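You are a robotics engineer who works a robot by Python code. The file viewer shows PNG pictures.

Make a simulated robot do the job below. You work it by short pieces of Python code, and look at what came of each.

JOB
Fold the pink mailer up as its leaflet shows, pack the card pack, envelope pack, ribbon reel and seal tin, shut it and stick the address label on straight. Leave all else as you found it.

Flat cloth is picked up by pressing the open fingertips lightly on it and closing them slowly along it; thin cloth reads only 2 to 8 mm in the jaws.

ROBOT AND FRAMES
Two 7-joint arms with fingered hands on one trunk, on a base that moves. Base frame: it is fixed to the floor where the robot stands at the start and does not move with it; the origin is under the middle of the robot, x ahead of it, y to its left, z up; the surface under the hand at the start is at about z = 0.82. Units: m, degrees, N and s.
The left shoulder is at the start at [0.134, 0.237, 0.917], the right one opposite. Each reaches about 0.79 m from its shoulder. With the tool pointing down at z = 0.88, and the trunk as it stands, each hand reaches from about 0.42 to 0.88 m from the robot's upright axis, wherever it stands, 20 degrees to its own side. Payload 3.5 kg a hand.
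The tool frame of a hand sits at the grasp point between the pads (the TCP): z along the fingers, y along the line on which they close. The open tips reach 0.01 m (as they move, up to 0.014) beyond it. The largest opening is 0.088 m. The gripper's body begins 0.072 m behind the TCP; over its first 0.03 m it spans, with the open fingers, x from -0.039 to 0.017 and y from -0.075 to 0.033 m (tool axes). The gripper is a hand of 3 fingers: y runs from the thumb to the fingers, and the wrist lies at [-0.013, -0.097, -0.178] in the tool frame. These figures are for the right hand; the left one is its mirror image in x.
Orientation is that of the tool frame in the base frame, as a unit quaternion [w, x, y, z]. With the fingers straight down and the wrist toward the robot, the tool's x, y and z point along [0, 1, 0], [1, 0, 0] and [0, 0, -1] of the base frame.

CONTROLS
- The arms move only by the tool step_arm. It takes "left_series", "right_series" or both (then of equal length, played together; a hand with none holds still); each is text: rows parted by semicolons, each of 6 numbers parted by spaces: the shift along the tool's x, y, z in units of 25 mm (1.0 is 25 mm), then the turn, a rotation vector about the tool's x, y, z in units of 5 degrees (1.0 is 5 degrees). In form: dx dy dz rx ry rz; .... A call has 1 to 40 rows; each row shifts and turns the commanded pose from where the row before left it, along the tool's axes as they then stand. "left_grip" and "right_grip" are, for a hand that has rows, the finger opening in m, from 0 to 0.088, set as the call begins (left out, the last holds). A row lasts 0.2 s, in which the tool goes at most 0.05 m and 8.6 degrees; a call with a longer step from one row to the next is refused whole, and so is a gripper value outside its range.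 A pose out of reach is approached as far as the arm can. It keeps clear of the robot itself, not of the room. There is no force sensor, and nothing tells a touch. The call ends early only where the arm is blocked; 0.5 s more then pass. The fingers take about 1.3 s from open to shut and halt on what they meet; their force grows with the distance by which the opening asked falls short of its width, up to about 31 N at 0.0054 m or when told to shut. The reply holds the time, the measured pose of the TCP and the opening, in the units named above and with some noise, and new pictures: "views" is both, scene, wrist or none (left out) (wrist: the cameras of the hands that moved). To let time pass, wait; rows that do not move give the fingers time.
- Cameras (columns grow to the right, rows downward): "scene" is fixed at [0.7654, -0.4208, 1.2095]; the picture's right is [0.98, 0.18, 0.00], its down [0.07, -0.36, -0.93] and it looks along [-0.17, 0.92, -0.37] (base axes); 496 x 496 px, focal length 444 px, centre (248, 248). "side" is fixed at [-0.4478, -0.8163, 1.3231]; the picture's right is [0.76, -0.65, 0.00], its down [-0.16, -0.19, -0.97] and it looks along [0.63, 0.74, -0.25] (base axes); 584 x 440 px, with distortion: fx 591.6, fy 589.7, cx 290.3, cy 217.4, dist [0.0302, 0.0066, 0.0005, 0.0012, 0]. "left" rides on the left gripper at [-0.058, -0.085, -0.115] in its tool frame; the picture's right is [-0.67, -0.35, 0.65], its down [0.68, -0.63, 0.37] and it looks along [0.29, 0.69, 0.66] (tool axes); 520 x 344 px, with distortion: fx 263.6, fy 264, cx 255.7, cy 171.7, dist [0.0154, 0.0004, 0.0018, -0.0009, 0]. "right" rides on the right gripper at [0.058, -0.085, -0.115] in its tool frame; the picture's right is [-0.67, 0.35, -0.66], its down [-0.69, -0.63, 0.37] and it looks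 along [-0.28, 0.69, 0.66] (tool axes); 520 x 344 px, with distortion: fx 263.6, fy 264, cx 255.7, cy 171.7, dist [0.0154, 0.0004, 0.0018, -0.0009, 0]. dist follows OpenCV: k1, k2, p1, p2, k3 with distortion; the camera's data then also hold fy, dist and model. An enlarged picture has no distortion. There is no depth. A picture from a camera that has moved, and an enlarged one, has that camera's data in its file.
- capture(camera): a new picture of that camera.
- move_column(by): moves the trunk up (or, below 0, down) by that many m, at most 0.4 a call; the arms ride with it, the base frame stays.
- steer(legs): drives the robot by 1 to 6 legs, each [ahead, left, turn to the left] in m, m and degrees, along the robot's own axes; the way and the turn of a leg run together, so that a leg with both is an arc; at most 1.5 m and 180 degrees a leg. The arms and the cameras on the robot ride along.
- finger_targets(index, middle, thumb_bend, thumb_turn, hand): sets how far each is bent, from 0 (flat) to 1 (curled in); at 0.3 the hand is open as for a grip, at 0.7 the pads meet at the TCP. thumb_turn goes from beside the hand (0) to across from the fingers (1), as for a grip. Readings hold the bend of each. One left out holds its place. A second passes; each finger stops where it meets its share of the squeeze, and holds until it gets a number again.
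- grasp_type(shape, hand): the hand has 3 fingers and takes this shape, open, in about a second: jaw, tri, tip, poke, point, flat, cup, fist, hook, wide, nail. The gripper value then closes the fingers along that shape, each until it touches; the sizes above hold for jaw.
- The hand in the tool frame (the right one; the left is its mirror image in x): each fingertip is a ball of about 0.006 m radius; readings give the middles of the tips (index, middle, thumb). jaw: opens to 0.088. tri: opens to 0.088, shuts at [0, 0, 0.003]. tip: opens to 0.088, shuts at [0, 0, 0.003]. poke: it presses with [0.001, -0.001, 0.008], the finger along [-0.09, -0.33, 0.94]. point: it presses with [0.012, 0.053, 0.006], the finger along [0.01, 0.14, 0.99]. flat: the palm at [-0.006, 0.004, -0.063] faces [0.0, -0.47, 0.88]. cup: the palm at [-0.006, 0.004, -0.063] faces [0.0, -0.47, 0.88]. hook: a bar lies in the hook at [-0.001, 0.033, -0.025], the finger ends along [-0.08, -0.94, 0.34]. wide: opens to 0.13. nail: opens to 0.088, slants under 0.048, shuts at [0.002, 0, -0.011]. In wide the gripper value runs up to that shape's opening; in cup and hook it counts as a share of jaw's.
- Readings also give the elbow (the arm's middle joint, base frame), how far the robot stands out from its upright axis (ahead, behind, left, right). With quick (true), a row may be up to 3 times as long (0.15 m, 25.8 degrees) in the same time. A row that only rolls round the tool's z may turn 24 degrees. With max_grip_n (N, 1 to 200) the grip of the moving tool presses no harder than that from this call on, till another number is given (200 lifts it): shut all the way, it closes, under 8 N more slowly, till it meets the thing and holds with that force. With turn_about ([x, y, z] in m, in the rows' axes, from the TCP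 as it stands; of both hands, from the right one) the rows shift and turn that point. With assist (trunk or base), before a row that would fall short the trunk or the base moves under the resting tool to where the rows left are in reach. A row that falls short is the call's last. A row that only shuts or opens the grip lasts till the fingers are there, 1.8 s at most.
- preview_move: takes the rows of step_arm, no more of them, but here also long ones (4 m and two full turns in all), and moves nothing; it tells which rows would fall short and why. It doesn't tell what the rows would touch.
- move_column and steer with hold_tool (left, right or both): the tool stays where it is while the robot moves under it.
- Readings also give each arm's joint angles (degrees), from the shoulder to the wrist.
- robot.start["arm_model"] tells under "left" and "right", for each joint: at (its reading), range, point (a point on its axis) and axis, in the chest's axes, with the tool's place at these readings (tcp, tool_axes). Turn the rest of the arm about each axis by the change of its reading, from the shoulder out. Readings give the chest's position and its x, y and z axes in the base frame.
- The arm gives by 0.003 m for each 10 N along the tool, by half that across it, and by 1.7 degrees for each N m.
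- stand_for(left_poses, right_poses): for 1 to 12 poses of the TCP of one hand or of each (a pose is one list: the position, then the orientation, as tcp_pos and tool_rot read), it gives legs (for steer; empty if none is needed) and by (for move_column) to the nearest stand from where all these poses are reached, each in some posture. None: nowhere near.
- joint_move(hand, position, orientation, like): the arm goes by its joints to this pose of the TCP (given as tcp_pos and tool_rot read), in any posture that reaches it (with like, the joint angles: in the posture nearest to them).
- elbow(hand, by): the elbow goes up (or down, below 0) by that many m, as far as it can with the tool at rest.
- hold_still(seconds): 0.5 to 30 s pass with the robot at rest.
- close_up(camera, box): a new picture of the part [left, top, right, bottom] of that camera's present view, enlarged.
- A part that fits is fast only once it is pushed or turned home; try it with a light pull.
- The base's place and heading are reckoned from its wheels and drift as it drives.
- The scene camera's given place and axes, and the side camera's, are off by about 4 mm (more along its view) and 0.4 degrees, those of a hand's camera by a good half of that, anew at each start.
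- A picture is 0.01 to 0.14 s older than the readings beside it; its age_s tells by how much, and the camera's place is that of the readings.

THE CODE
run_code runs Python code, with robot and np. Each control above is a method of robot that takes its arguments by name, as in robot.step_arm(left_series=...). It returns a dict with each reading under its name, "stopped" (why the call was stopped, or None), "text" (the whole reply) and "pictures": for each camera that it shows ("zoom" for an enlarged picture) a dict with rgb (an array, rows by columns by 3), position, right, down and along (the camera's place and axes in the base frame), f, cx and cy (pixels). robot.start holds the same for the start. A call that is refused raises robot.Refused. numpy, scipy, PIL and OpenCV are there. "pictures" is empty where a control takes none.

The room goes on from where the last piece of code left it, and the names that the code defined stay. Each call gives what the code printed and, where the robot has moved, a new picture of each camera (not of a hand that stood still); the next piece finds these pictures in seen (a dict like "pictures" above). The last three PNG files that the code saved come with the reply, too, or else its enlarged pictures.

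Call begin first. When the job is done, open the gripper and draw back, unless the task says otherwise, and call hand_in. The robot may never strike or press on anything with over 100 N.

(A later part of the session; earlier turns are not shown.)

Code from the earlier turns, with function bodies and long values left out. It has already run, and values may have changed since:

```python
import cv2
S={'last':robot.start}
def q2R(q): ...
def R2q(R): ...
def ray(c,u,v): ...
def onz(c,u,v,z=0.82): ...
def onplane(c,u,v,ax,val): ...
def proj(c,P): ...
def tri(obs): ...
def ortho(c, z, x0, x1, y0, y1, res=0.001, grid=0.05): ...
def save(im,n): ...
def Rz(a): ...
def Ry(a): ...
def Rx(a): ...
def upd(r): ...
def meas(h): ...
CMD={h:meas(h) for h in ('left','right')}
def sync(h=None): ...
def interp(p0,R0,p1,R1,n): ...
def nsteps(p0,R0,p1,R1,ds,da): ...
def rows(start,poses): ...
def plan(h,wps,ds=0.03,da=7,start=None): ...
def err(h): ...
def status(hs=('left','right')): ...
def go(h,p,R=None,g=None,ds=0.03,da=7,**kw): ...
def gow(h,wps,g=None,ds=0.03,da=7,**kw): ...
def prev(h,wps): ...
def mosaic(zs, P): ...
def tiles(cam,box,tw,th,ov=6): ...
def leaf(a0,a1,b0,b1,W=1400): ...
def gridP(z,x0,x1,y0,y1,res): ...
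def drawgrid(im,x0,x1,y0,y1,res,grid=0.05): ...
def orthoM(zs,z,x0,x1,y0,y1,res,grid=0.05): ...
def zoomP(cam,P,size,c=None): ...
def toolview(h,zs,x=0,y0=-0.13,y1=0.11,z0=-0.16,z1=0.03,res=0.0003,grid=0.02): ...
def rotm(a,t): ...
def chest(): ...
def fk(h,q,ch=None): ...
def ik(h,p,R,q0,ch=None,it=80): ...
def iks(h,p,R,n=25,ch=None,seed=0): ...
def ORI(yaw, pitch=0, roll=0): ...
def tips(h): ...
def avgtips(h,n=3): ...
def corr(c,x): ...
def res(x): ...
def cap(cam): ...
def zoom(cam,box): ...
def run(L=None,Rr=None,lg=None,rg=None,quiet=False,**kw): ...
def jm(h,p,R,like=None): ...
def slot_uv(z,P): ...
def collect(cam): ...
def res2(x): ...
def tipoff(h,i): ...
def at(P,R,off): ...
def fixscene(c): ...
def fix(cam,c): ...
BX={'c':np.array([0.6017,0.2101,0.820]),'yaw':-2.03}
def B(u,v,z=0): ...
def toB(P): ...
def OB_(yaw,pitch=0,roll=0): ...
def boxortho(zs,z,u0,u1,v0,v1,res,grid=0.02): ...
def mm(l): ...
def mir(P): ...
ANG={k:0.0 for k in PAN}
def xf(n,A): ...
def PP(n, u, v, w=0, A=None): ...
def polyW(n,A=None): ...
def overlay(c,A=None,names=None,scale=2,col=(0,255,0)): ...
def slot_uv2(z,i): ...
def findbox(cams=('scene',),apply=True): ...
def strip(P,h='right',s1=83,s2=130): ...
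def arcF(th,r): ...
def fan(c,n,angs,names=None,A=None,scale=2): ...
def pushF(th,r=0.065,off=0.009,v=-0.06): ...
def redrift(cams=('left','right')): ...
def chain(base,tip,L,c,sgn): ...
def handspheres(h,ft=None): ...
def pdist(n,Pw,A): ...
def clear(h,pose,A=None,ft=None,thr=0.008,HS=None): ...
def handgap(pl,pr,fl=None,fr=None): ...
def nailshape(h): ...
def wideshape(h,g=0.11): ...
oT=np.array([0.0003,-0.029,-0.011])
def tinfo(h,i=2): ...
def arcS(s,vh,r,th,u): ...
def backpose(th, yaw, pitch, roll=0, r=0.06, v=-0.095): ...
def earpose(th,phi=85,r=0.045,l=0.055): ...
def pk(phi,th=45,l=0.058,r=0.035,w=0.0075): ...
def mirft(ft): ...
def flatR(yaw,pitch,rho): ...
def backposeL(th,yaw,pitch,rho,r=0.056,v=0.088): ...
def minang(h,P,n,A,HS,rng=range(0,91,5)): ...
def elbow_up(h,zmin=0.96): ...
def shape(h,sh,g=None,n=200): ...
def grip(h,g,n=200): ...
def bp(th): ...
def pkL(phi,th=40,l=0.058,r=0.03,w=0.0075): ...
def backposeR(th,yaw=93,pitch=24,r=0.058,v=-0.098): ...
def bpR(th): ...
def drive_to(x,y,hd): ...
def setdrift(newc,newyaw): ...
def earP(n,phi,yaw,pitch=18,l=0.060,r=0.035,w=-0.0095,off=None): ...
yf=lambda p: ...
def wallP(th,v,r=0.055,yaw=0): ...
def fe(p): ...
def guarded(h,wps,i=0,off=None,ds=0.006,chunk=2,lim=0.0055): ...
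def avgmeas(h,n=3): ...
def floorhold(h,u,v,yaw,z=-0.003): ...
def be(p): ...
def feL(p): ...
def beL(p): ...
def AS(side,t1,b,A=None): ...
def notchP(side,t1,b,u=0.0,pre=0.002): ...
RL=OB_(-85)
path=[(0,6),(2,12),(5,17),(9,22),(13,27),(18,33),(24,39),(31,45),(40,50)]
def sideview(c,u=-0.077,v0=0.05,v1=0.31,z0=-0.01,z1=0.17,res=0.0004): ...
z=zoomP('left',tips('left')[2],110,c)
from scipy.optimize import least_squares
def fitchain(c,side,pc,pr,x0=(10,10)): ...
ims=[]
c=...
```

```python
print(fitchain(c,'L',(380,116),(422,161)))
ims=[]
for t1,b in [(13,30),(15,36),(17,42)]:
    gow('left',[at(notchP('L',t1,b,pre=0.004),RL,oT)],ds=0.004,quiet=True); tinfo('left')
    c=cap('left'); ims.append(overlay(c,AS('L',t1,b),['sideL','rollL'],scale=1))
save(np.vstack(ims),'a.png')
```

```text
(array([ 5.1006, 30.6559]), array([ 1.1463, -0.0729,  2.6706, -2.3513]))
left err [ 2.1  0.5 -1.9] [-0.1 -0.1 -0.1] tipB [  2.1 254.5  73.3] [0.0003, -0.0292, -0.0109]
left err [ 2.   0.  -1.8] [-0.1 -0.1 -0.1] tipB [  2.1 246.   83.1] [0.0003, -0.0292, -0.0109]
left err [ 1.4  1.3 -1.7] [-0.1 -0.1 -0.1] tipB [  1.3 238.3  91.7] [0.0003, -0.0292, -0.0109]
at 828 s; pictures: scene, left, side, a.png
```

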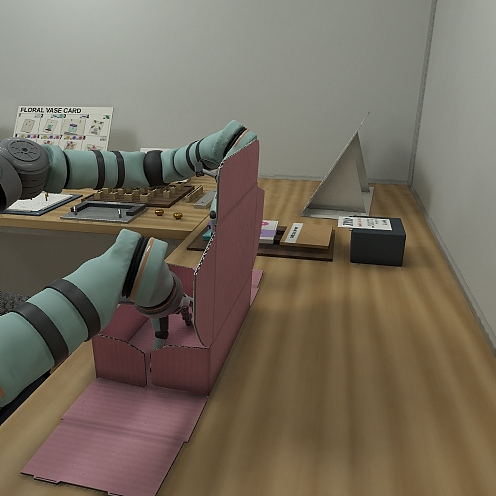

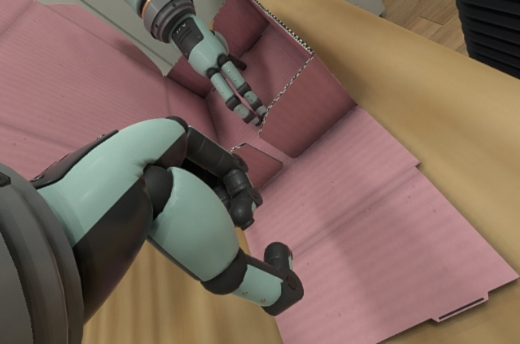

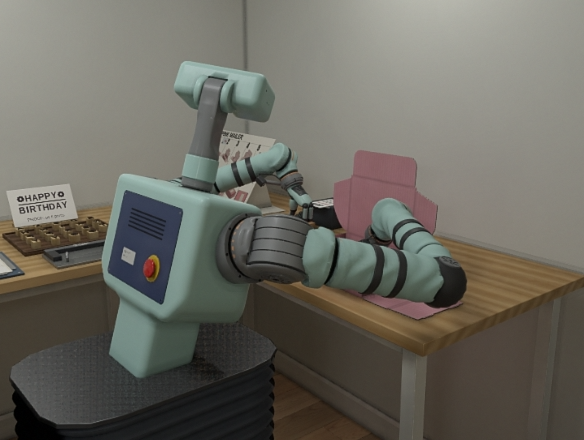

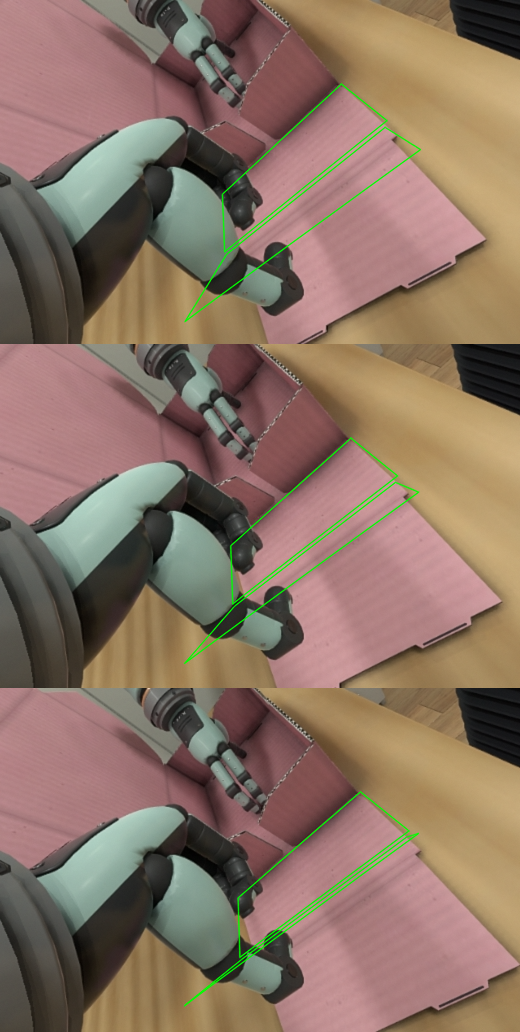

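```python
gow('left',[at(B(0,0.27,0.10),RL,oT),at(B(0,0.292,0.05),RL,oT),at(B(0,0.292,0.012),RL,oT)],quiet=True)
gow('left',[at(B(0,0.292,0.0035),RL,oT),at(B(0,0.282,0.0035),RL,oT)],ds=0.004,quiet=True); tinfo('left')
gow('left',[at(B(0,0.274,0.0035),RL,oT)],ds=0.003,quiet=True); tinfo('left')
gow('left',[at(B(0,0.274,0.008),RL,oT),at(B(0,0.274,0.012),RL,oT)],ds=0.004,quiet=True)
ims=[]
for bs in [(8,14,20,27,35),(43,51,60),(68,76,84)]:
    gow('left',[at(notchP('L',0,b,pre=0.005),RL,oT) for b in bs],ds=0.005,quiet=True); tinfo('left')
    c=cap('left'); ims.append(overlay(c,AS('L',0,bs[-1]),['sideL','rollL'],scale=1))
save(np.vstack(ims),'a.png')
```

```text
left err [3.1 3.1 3.8] [ 0.2 -0.3 -0.1] tipB [  2.9 285.4   7.3] [0.0003, -0.0292, -0.0109]
left err [2.2 4.2 3.6] [ 0.5 -0.3 -0. ] tipB [  1.2 280.2   6.9] [-0.0002, -0.031, -0.0106]
left err [2.  4.8 0. ] [ 0.  -0.1 -0.1] tipB [  1.3 268.5  48.1] [0.0, -0.0313, -0.01]
left err [1.1 4.6 1.8] [ 0.3 -0.3 -0. ] tipB [  1.3 246.4  72.3] [0.0011, -0.0319, -0.011]
left err [0.9 1.1 4.1] [ 0.2 -0.3 -0.1] tipB [  0.2 211.9  84.3] [-0.0004, -0.0287, -0.011]
at 839 s; pictures: scene, left, side, a.png
```

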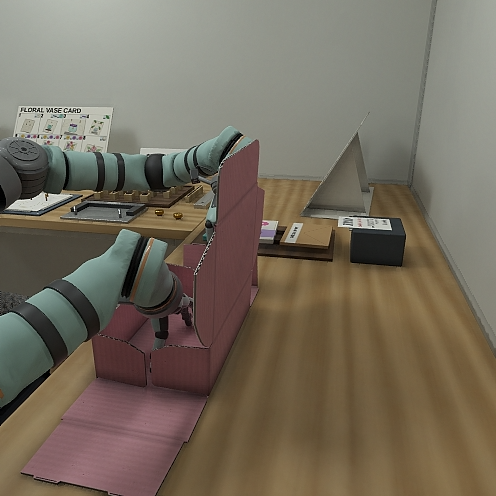

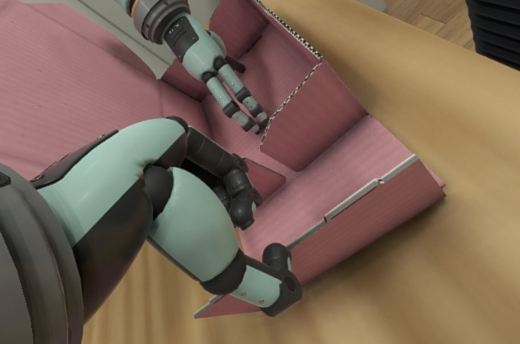

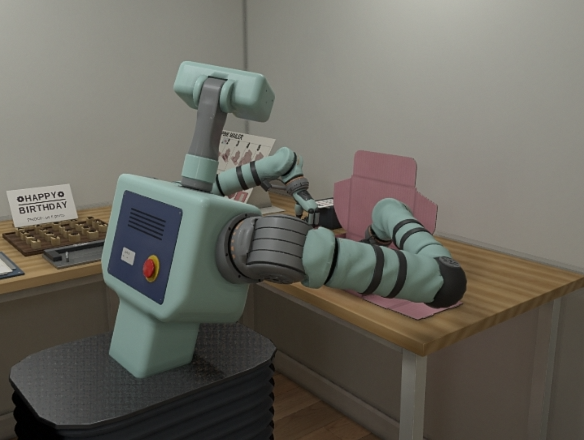

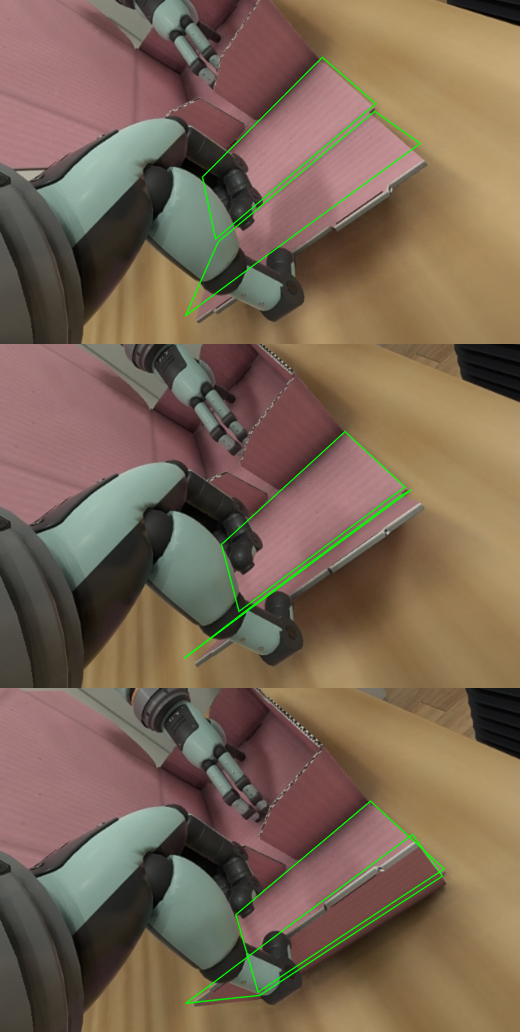

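```python
ims=[]
for bs in [(92,100),(108,),(116,)]:
    gow('left',[at(notchP('L',0,b,pre=0.005),RL,oT) for b in bs],ds=0.005,quiet=True); tinfo('left')
    c=cap('left'); ims.append(overlay(c,AS('L',0,bs[-1]),['sideL','rollL'],scale=1))
save(np.vstack(ims),'a.png')
z=zoomP('left',tips('left')[2],130,c); save(z['rgb'],'b.png')
```

```text
left err [1.1 0.9 0.6] [ 0.1 -0.1 -0.1] tipB [  0.4 192.   80.8] [-0.0004, -0.0287, -0.011]
left err [2.5 3.  2.5] [ 0.1 -0.1 -0.1] tipB [  1.7 184.6  80.6] [-0.0004, -0.0287, -0.011]
left err [2.7 0.1 0.6] [ 0.  -0.2 -0.2] tipB [  2.1 172.5  75.3] [-0.0004, -0.0287, -0.011]
at 841 s; pictures: scene, left, side, a.png, b.png
```

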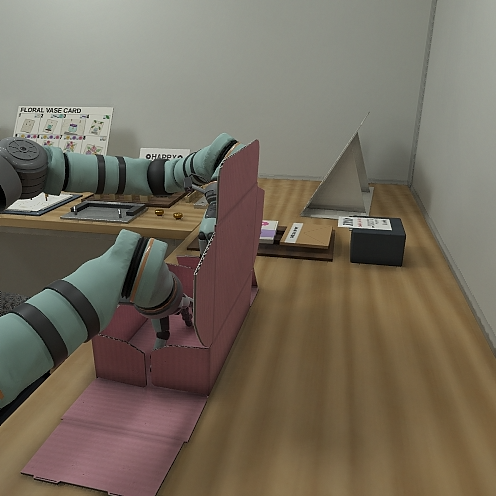

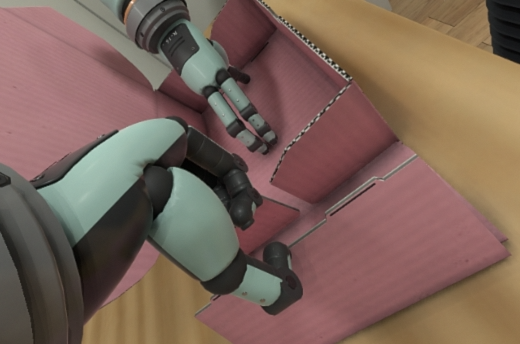

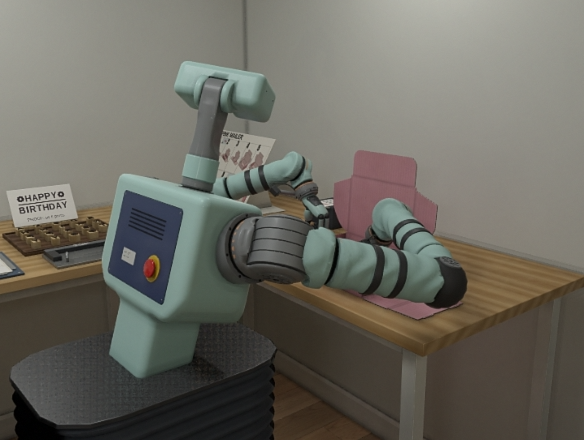

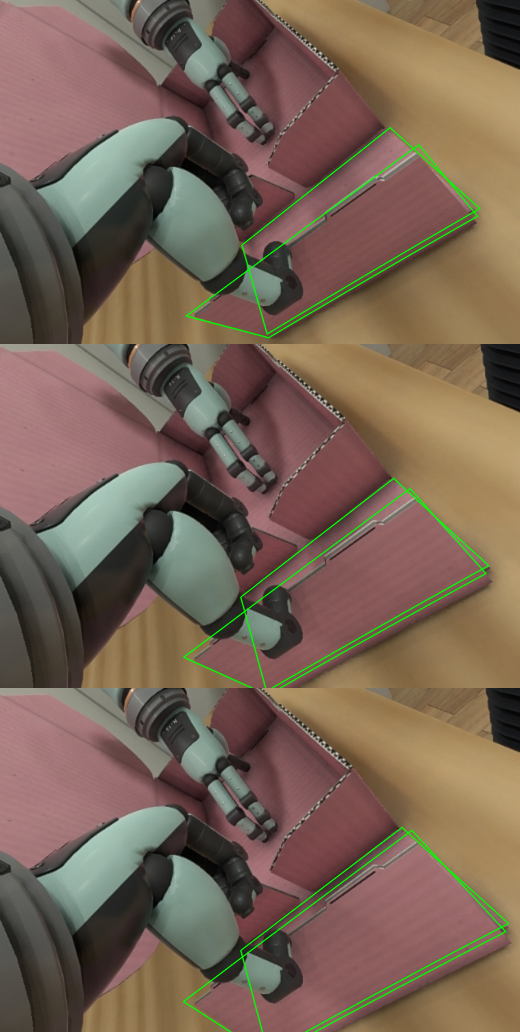

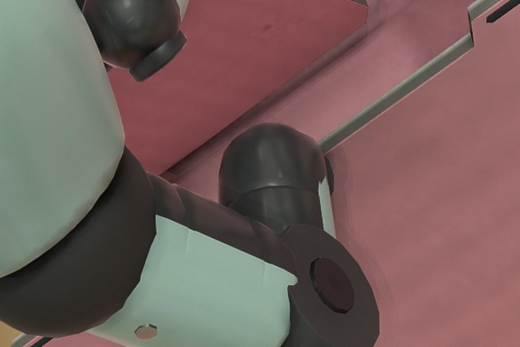

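```python
def faceP(side,t1,b,r,off=0.0075,u=0.0):
    s=1 if side=='L' else -1
    return PP('roll'+side,u,s*(0.2025+r),-off,AS(side,t1,b))
print(toB(faceP('L',0,116,0.0735)),toB(notchP('L',0,116,pre=0.005)))
ims=[]
for r in (0.068,0.063,0.058):
    gow('left',[at(faceP('L',0,116,r),RL,oT)],ds=0.003,quiet=True); tinfo('left')
    c=cap('left'); ims.append(overlay(c,AS('L',0,116),['sideL','rollL'],scale=1))
    if np.linalg.norm(err('left')[0])>0.008: break
save(np.vstack(ims),'a.png')
```

```text
[0.     0.1742 0.0774] [-0.      0.1727  0.0747]
left err [ 1.  -0.6  1.3] [ 0.  -0.2 -0.2] tipB [  1.3 174.   73.8] [0.0004, -0.0269, -0.011]
left err [ 0.6 -1.7  3.8] [ 0.1 -0.2 -0.2] tipB [  1.1 172.   72.6] [0.0002, -0.0238, -0.0118]
left err [2.6 1.1 0.2] [ 0.  -0.1 -0.1] tipB [  2.1 182.4  63.2] [-0.0002, -0.0292, -0.0105]
at 844 s; pictures: scene, left, side, a.png
```

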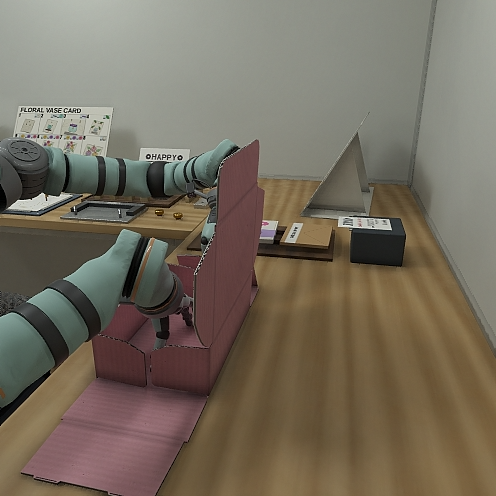

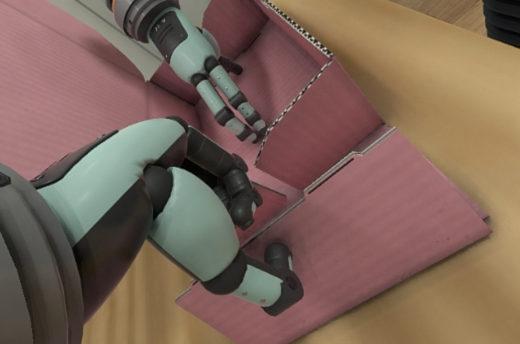

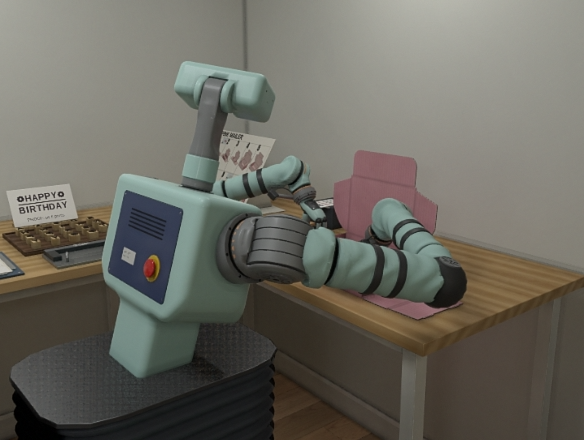

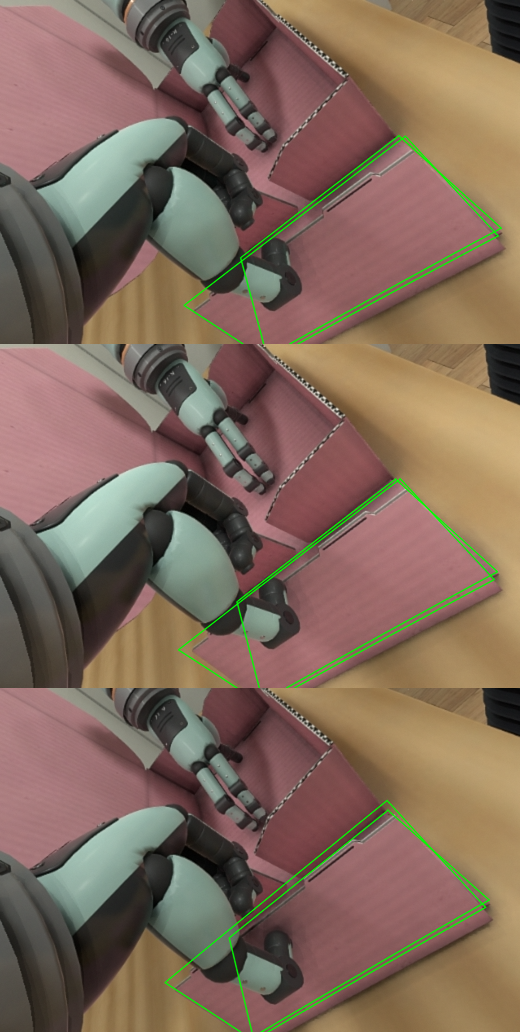

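```python
pth=[(0,114),(8,111),(15,108),(22,104),(30,100),(38,96),(45,92),(53,89),(60,87),(68,85),(75,84),(82,82),(90,80)]
for t1,b in pth:
    ps=at(faceP('L',t1,b,0.056),RL,oT)
    print(t1,b,np.round(toB(faceP('L',t1,b,0.056))*1000),clear('left',ps,AS('L',t1,b)),handgap(ps,meas('right')))
ims=[]
for seg in (pth[1:4],pth[4:7]):
    gow('left',[at(faceP('L',t1,b,0.056),RL,oT) for t1,b in seg],ds=0.006,quiet=True); tinfo('left')
    c=cap('left'); ims.append(overlay(c,AS('L',*seg[-1]),['sideL','rollL'],scale=1))
    c=cap('right'); ims.append(overlay(c,AS('L',*seg[-1]),['sideL','rollL'],scale=1))
save(np.vstack([np.hstack(ims[:2]),np.hstack(ims[2:])]),'a.png')
```

```text
0 114 [  0. 184.  62.] ['rollL-thumb2 -2o'] (88, 'middle0', 'middle0')
8 111 [  0. 178.  72.] ['rollL-thumb2 -2o'] (86, 'middle0', 'middle0')
15 108 [ -0. 172.  79.] ['rollL-thumb2 -2o'] (84, 'middle0', 'middle0')
22 104 [ -0. 166.  87.] ['rollL-thumb2 -2o'] (83, 'middle0', 'middle0')
30 100 [ -0. 157.  95.] ['rollL-thumb2 -2o'] (81, 'middle0', 'middle0')
38 96 [  0. 147. 102.] ['rollL-thumb2 -2o'] (78, 'middle0', 'middle0')
45 92 [  0. 138. 107.] ['rollL-thumb2 -2o'] (77, 'middle0', 'middle0')
53 89 [ -0. 126. 110.] ['rollL-thumb2 -2o'] (73, 'middle0', 'middle0')
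60 87 [ -0. 114. 112.] ['rollL-thumb2 -2o'] (66, 'middle0', 'palm')
68 85 [ -0. 100. 112.] ['rollL-thumb2 -2o'] (55, 'middle0', 'palm')
75 84 [ -0.  87. 109.] ['rollL-thumb2 -2o'] (45, 'middle0', 'palm')
82 82 [ -0.  76. 106.] ['rollL-thumb2 -2o'] (35, 'middle0', 'palm')
90 80 [  0.  62. 101.] ['rollL-thumb2 -2o'] (24, 'middle0', 'palm')
left err [ 1.3  0.3 -0.9] [ 0.  -0.1 -0.1] tipB [  0.8 166.2  85.7] [-0.0002, -0.0292, -0.0105]
left err [ 2.8  0.8 -2.2] [ 0.  -0.1 -0.1] tipB [  2.3 139.3 104.1] [-0.0002, -0.0292, -0.0105]
at 848 s; pictures: scene, left, side, a.png
```

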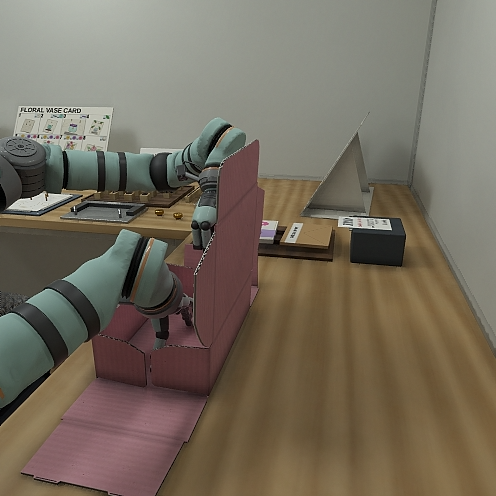

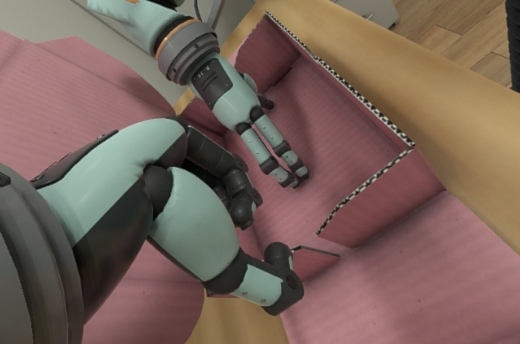

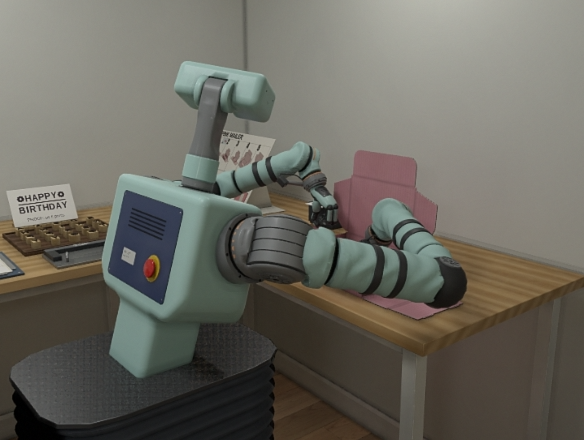

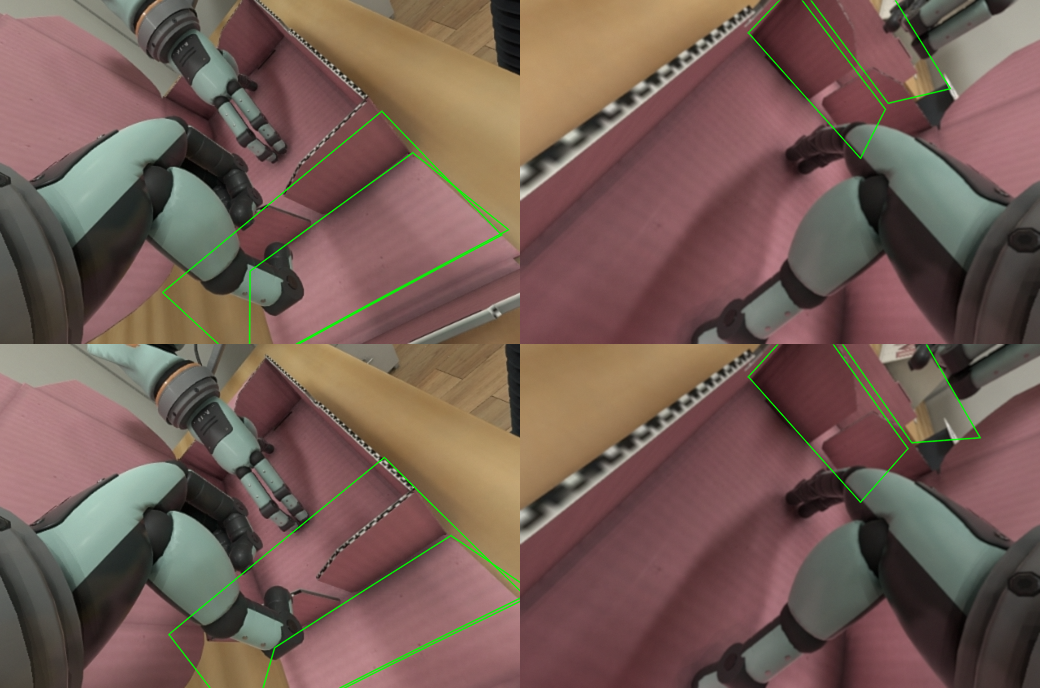

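```python
gow('left',[at(B(0,0.14,0.13),RL,oT),at(B(0,0.25,0.13),RL,oT)],quiet=True)
c=cap('left'); save(fan(c,'rollL',[20,30,40,50],A=AS('L',0,80)),'a.png'); save(cv2.resize(c['rgb'],None,fx=2,fy=2),'b.png')
```

```text
at 849 s; pictures: scene, left, side, a.png, b.png
```

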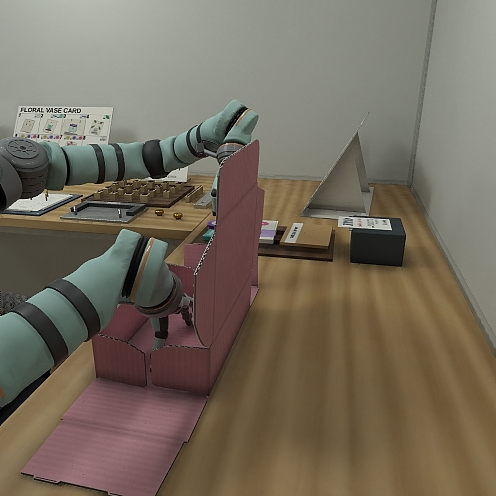

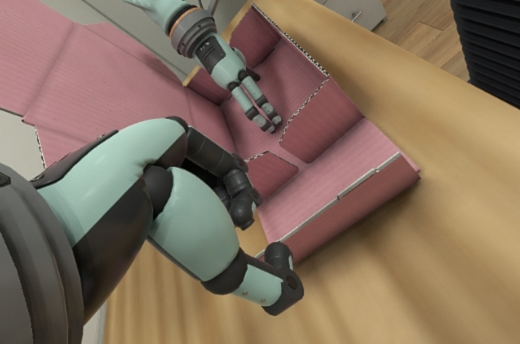

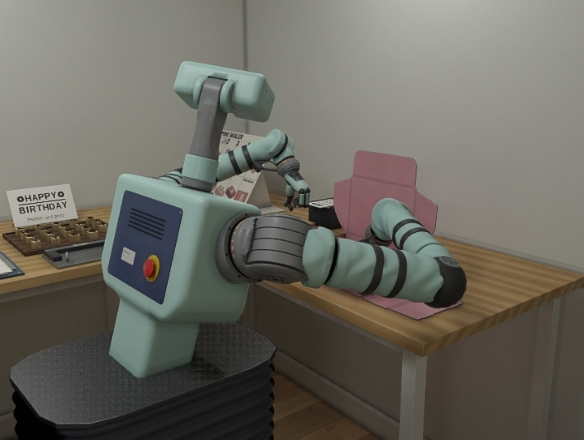

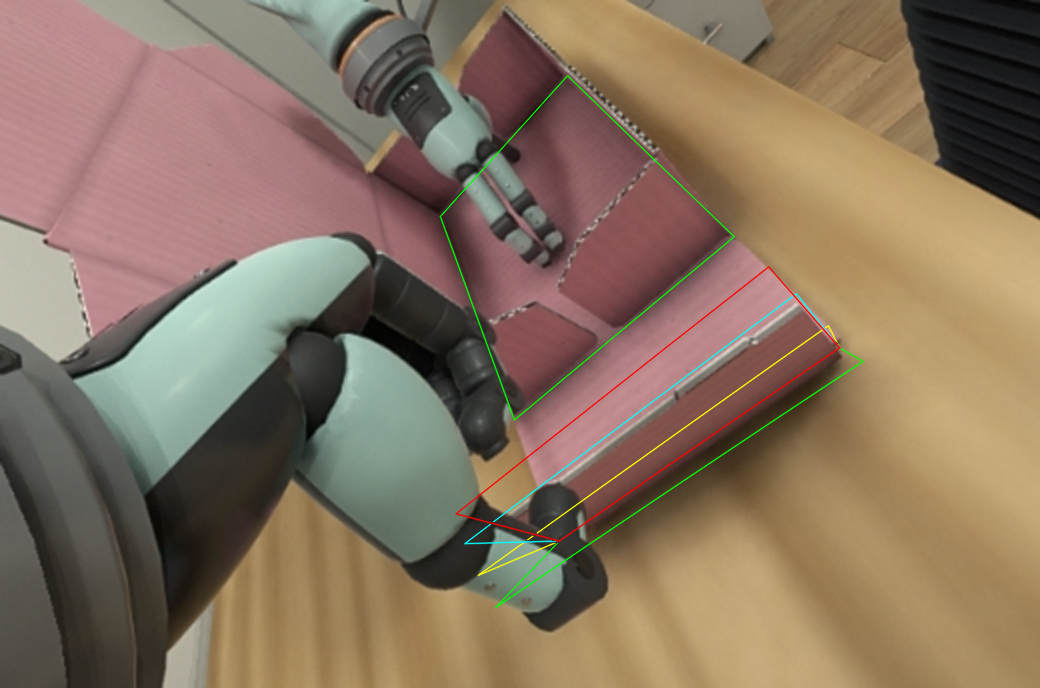

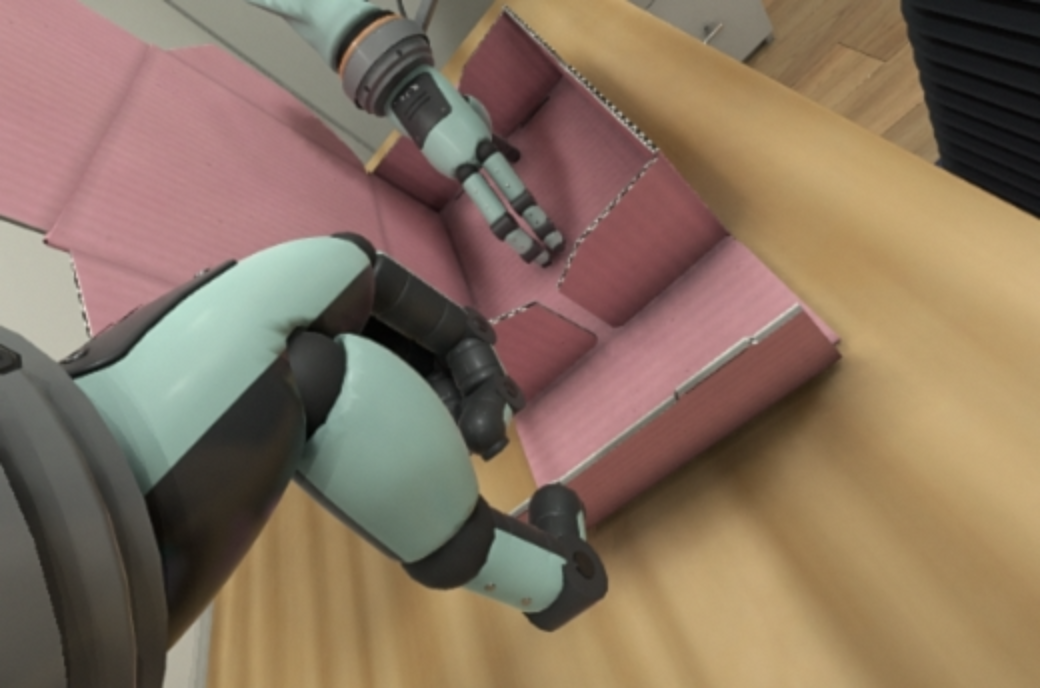

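```python
ANG.update(AS('L',0,79))
shape('left','jaw',0.04); print(S['last']['left_fingertips'])
FT_J40=S['last']['left_fingertips']
FT_J0=[[-0.005,0.007,0.003],[0.009,0.007,0.003],[0,-0.008,0.003]]
def pinchpose(side,t1,b,r,pitch,yaw,u=0.0):
    s=1 if side=='L' else -1
    return at(PP('roll'+side,u,s*(0.2025+r),0,AS(side,t1,b)),OB_(yaw,pitch),np.array([0,0,0.003]))
pp=[(0,79,8),(10,79,0),(20,78,-6),(30,76,-12),(40,73,-17),(50,70,-21),(60,68,-25),(70,66,-28),(80,64,-30),(88,62,-32)]
for t1,b,pi in pp:
    ps=pinchpose('L',t1,b,0.060,pi,-90)
    print(t1,b,np.round(toB(ps[0])*1000),clear('left',ps,AS('L',t1,b),FT_J0),handgap(ps,meas('right'),FT_J0))
prev('left',[pinchpose('L',t1,b,0.060,pi,-90) for t1,b,pi in pp])
```

```text
[[-0.0052, 0.0259, 0.0025], [0.0087, 0.0258, 0.0027], [-0.0002, -0.0255, 0.0016]]
0 79 [  0. 213.  69.] ['rollL-thumb2 -1o'] (145, 'middle0', 'middle0')
10 79 [ -0. 200.  84.] ['rollL-thumb2 -1o'] (134, 'middle0', 'middle0')
20 78 [ -0. 186.  97.] ['rollL-thumb2 -1o'] (124, 'middle0', 'middle0')
30 76 [  0. 171. 107.] ['rollL-thumb2 -1o'] (114, 'middle0', 'middle0')
40 73 [  0. 156. 116.] ['rollL-thumb2 -1o'] (104, 'middle0', 'middle0')
50 70 [ -0. 139. 122.] ['rollL-thumb2 -1o'] (95, 'middle0', 'middle0')
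60 68 [  0. 120. 125.] ['rollL-thumb2 -2o'] (84, 'middle0', 'middle0')
70 66 [ -0. 100. 125.] ['rollL-thumb2 -2o'] (67, 'middle0', 'palm')
80 64 [  0.  81. 122.] ['rollL-thumb2 -2o'] (49, 'middle0', 'palm')
88 62 [  0.  66. 117.] ['rollL-thumb2 -2o'] (35, 'middle0', 'palm')
every row is in reach
left fingertips at the last pose, as now bent (base frame): [[0.566, 0.205, 0.92], [0.58, 0.204, 0.92], [0.573, 0.248, 0.948]]
at 852 s; pictures: scene, left, side
```

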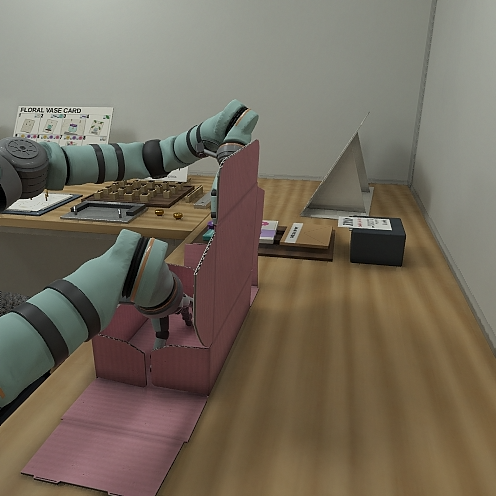

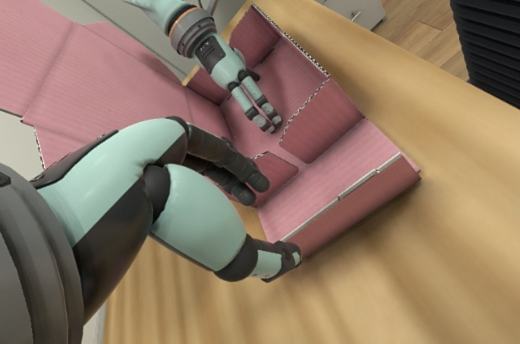

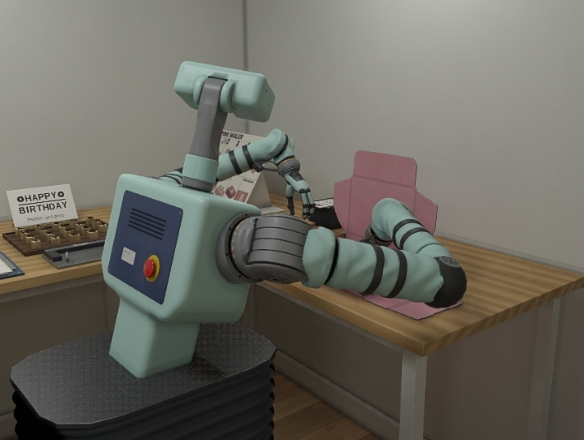

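```python
pp=[(0,79,9),(10,78,2),(20,76,-5),(30,73,-11),(40,70,-17),(50,66,-23),(60,62,-28),(70,58,-33),(80,54,-38),(88,50,-41)]
for t1,b,pi in pp[-3:]:
    ps=pinchpose('L',t1,b,0.060,pi,-90)
    print(t1,b,np.round(toB(ps[0])*1000),clear('left',ps,AS('L',t1,b),FT_J0),handgap(ps,meas('right'),FT_J0))
r=prev('left',[pinchpose('L',t1,b,0.060,pi,-90) for t1,b,pi in pp])
gow('left',[pinchpose('L',0,79,0.095,9,-90),pinchpose('L',0,79,0.060,9,-90)],ds=0.015,quiet=True)
grip('left',0.0,10); status(['left']); print(S['last']['left_fingertips'])
gow('left',[pinchpose('L',t1,b,0.060,pi,-90) for t1,b,pi in pp[1:5]],ds=0.006,da=3)
c=cap('left'); save(overlay(c,AS('L',40,70),['base','sideL','rollL']),'a.png')
```

```text
70 58 [ -0. 107. 131.] ['rollL-thumb2 -1o'] (73, 'middle0', 'palm')
80 54 [ -0.  88. 130.] ['rollL-thumb2 -1o'] (55, 'middle0', 'palm')
88 50 [ -0.  74. 127.] ['rollL-thumb2 -1o'] (43, 'middle0', 'palm')
every row is in reach
left fingertips at the last pose, as now bent (base frame): [[0.567, 0.216, 0.927], [0.581, 0.215, 0.927], [0.573, 0.254, 0.962]]
left p [0.5805 0.373  0.8867] err mm [ 3.1  2.2 -2. ] deg [-0.1 -0.2  0.1] w 0.0001 q [66.0, 63.2, -28.3, 89.5, 145.1, -100.3, -25.6] elb [0.3458, 0.6162, 0.9643]
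clock 854.9 trunk [-0.12, 0.335] base [0.0307, 0.1607, 0.1]
[[-0.0053, 0.0039, 0.0028], [0.0094, 0.0039, 0.0029], [-0.0007, -0.0077, 0.0033]]
left p [0.5778 0.3188 0.935 ] err mm [ 3.2  2.2 -2.2] deg [-0.2 -0.1 -0.2] w 0.0001 q [91.9, 58.0, -48.3, 92.3, 139.9, -113.8, 0.9] elb [0.4063, 0.5612, 1.0438]
clock 858.5 trunk [-0.12, 0.335] base [0.0307, 0.1607, 0.1]
at 859 s; pictures: scene, left, side, a.png
```

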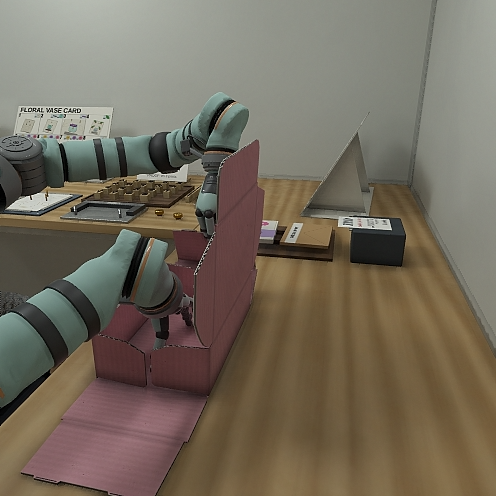

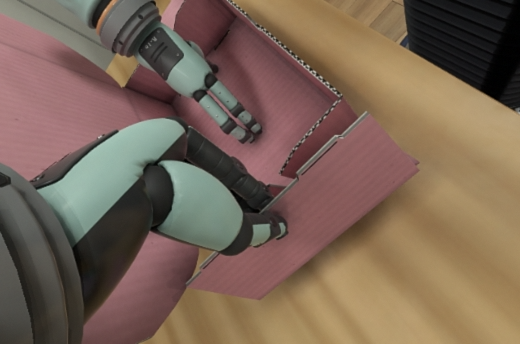

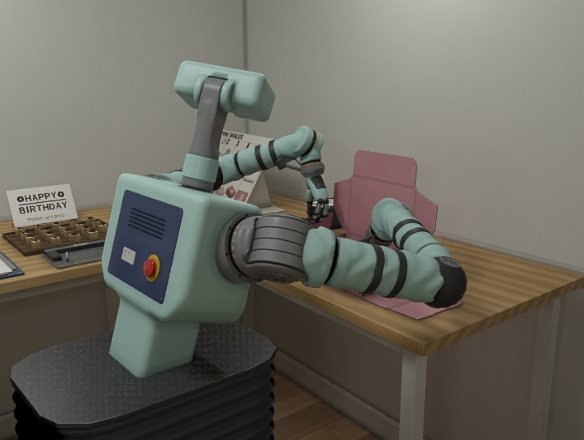

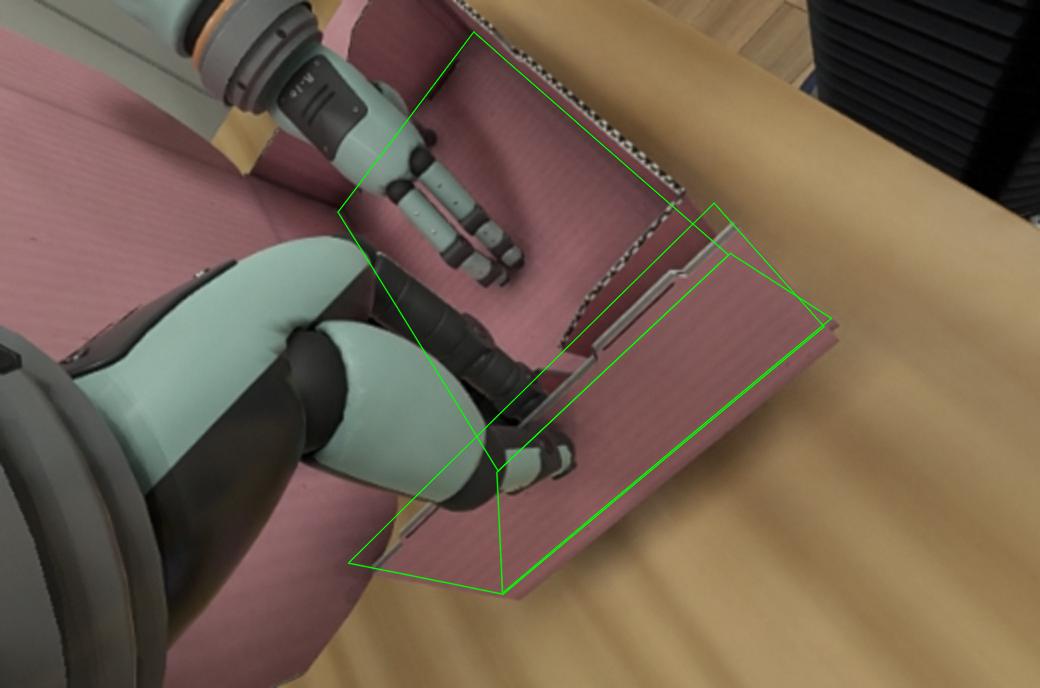

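```python
gow('left',[pinchpose('L',t1,b,0.060,pi,-90) for t1,b,pi in pp[5:9]],ds=0.006,da=3)
c=cap('left'); a=overlay(c,AS('L',80,54),['base','sideL','rollL'],scale=1)
gow('left',[pinchpose('L',t1,b,0.060,pi,-90) for t1,b,pi in [(90,48,-41)]],ds=0.004,da=3)
c=cap('left'); save(overlay(c,AS('L',90,48),['base','sideL','rollL']),'a.png')
c=cap('right'); save(overlay(c,AS('L',90,48),['base','sideL','rollL','feL','beL']),'b.png')
```

```text
left p [0.5727 0.2487 0.9481] err mm [ 1.7  2.8 -1.5] deg [-0.2 -0.1 -0.3] w 0.0001 q [110.6, 42.4, -67.2, 83.8, 142.1, -125.5, 17.6] elb [0.4441, 0.4628, 1.0968]
clock 861.9 trunk [-0.12, 0.335] base [0.0307, 0.1607, 0.1]
left p [0.5724 0.23   0.9462] err mm [ 2.3  1.1 -1.2] deg [-0.  -0.3 -0.1] w 0.0001 q [112.9, 38.3, -70.0, 80.9, 142.3, -126.6, 19.6] elb [0.4466, 0.4371, 1.0984]
clock 863.3 trunk [-0.12, 0.335] base [0.0307, 0.1608, 0.1]
at 863 s; pictures: scene, left, side, a.png, b.png
```

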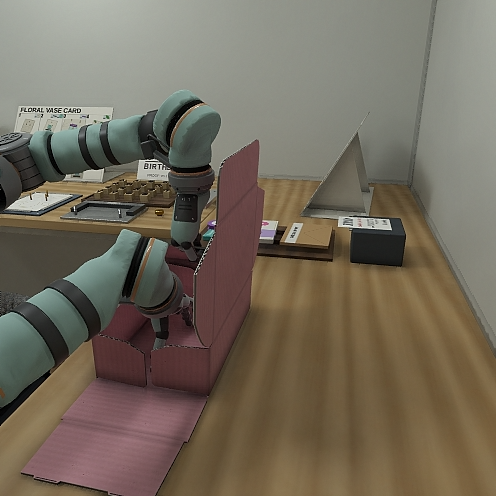

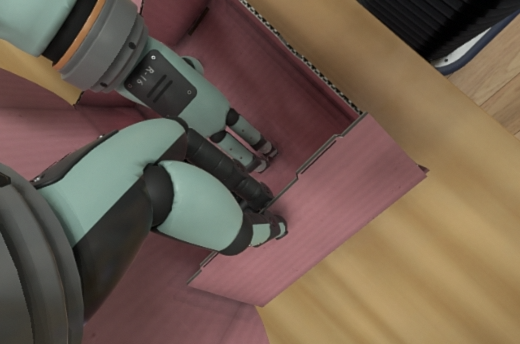

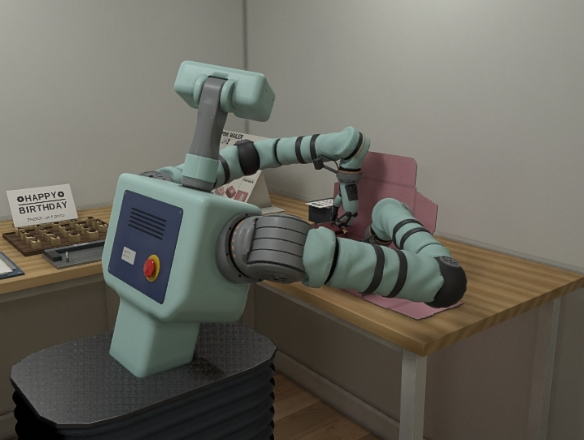

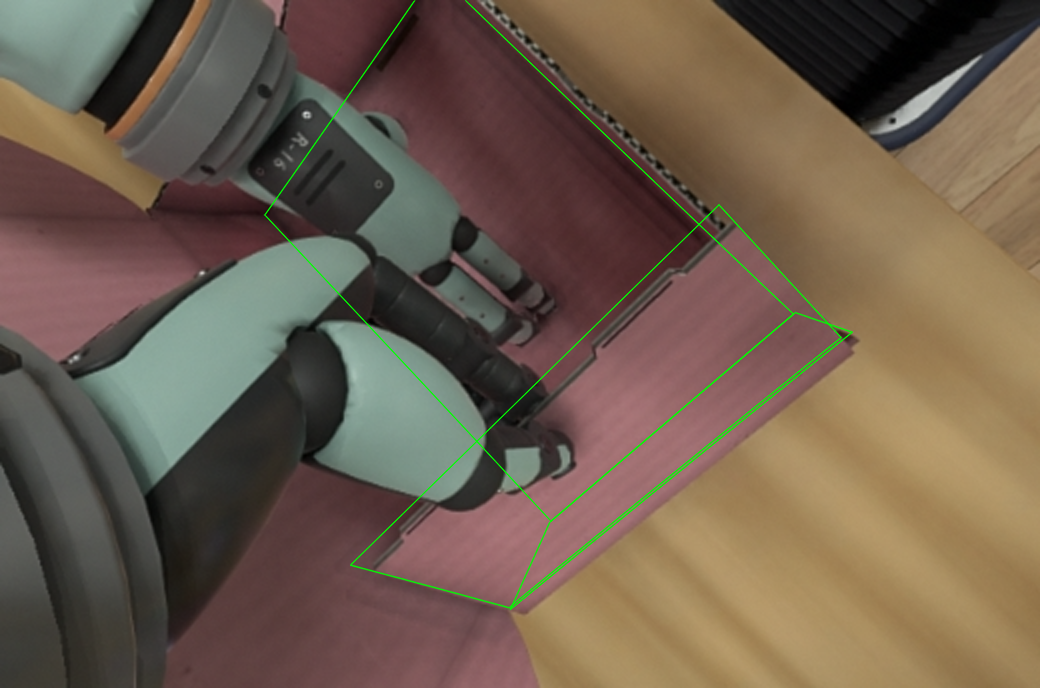

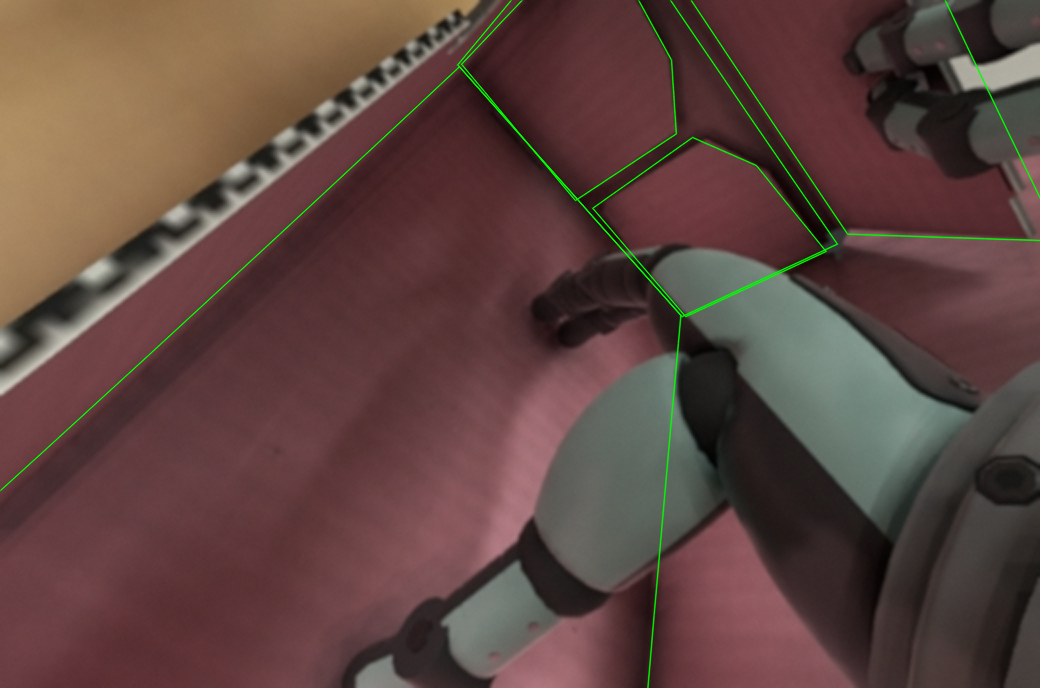

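```python
gow('left',[pinchpose('L',t1,b,0.060,pi,-90) for t1,b,pi in [(80,52,-38),(70,54,-32),(56,57,-23)]],ds=0.008,da=4,quiet=True)
grip('left',0.04,200)
p,R=CMD['left']
gow('left',[(p-R[:,2]*0.04,R),(B(0,0.16,0.18),OB_(-90,0)),(B(0,0.22,0.17),OB_(-90,15))],quiet=False)
c=cap('left'); save(overlay(c,AS('L',52,58),['base','sideL','rollL']),'a.png')
c2=cap('right'); save(overlay(c2,AS('L',52,58),['base','sideL','rollL','feL','beL']),'b.png')
```

```text
left p [0.5803 0.3793 0.9897] err mm [ 2.6  1.6 -0.3] deg [ 0.2 -0.3 -0.3] w 0.0403 q [76.9, 68.3, -28.8, 84.5, 160.0, -106.1, -20.5] elb [0.3569, 0.62, 1.0177]
clock 870.0 trunk [-0.12, 0.335] base [0.0307, 0.1607, 0.1]
at 870 s; pictures: scene, left, side, a.png, b.png
```

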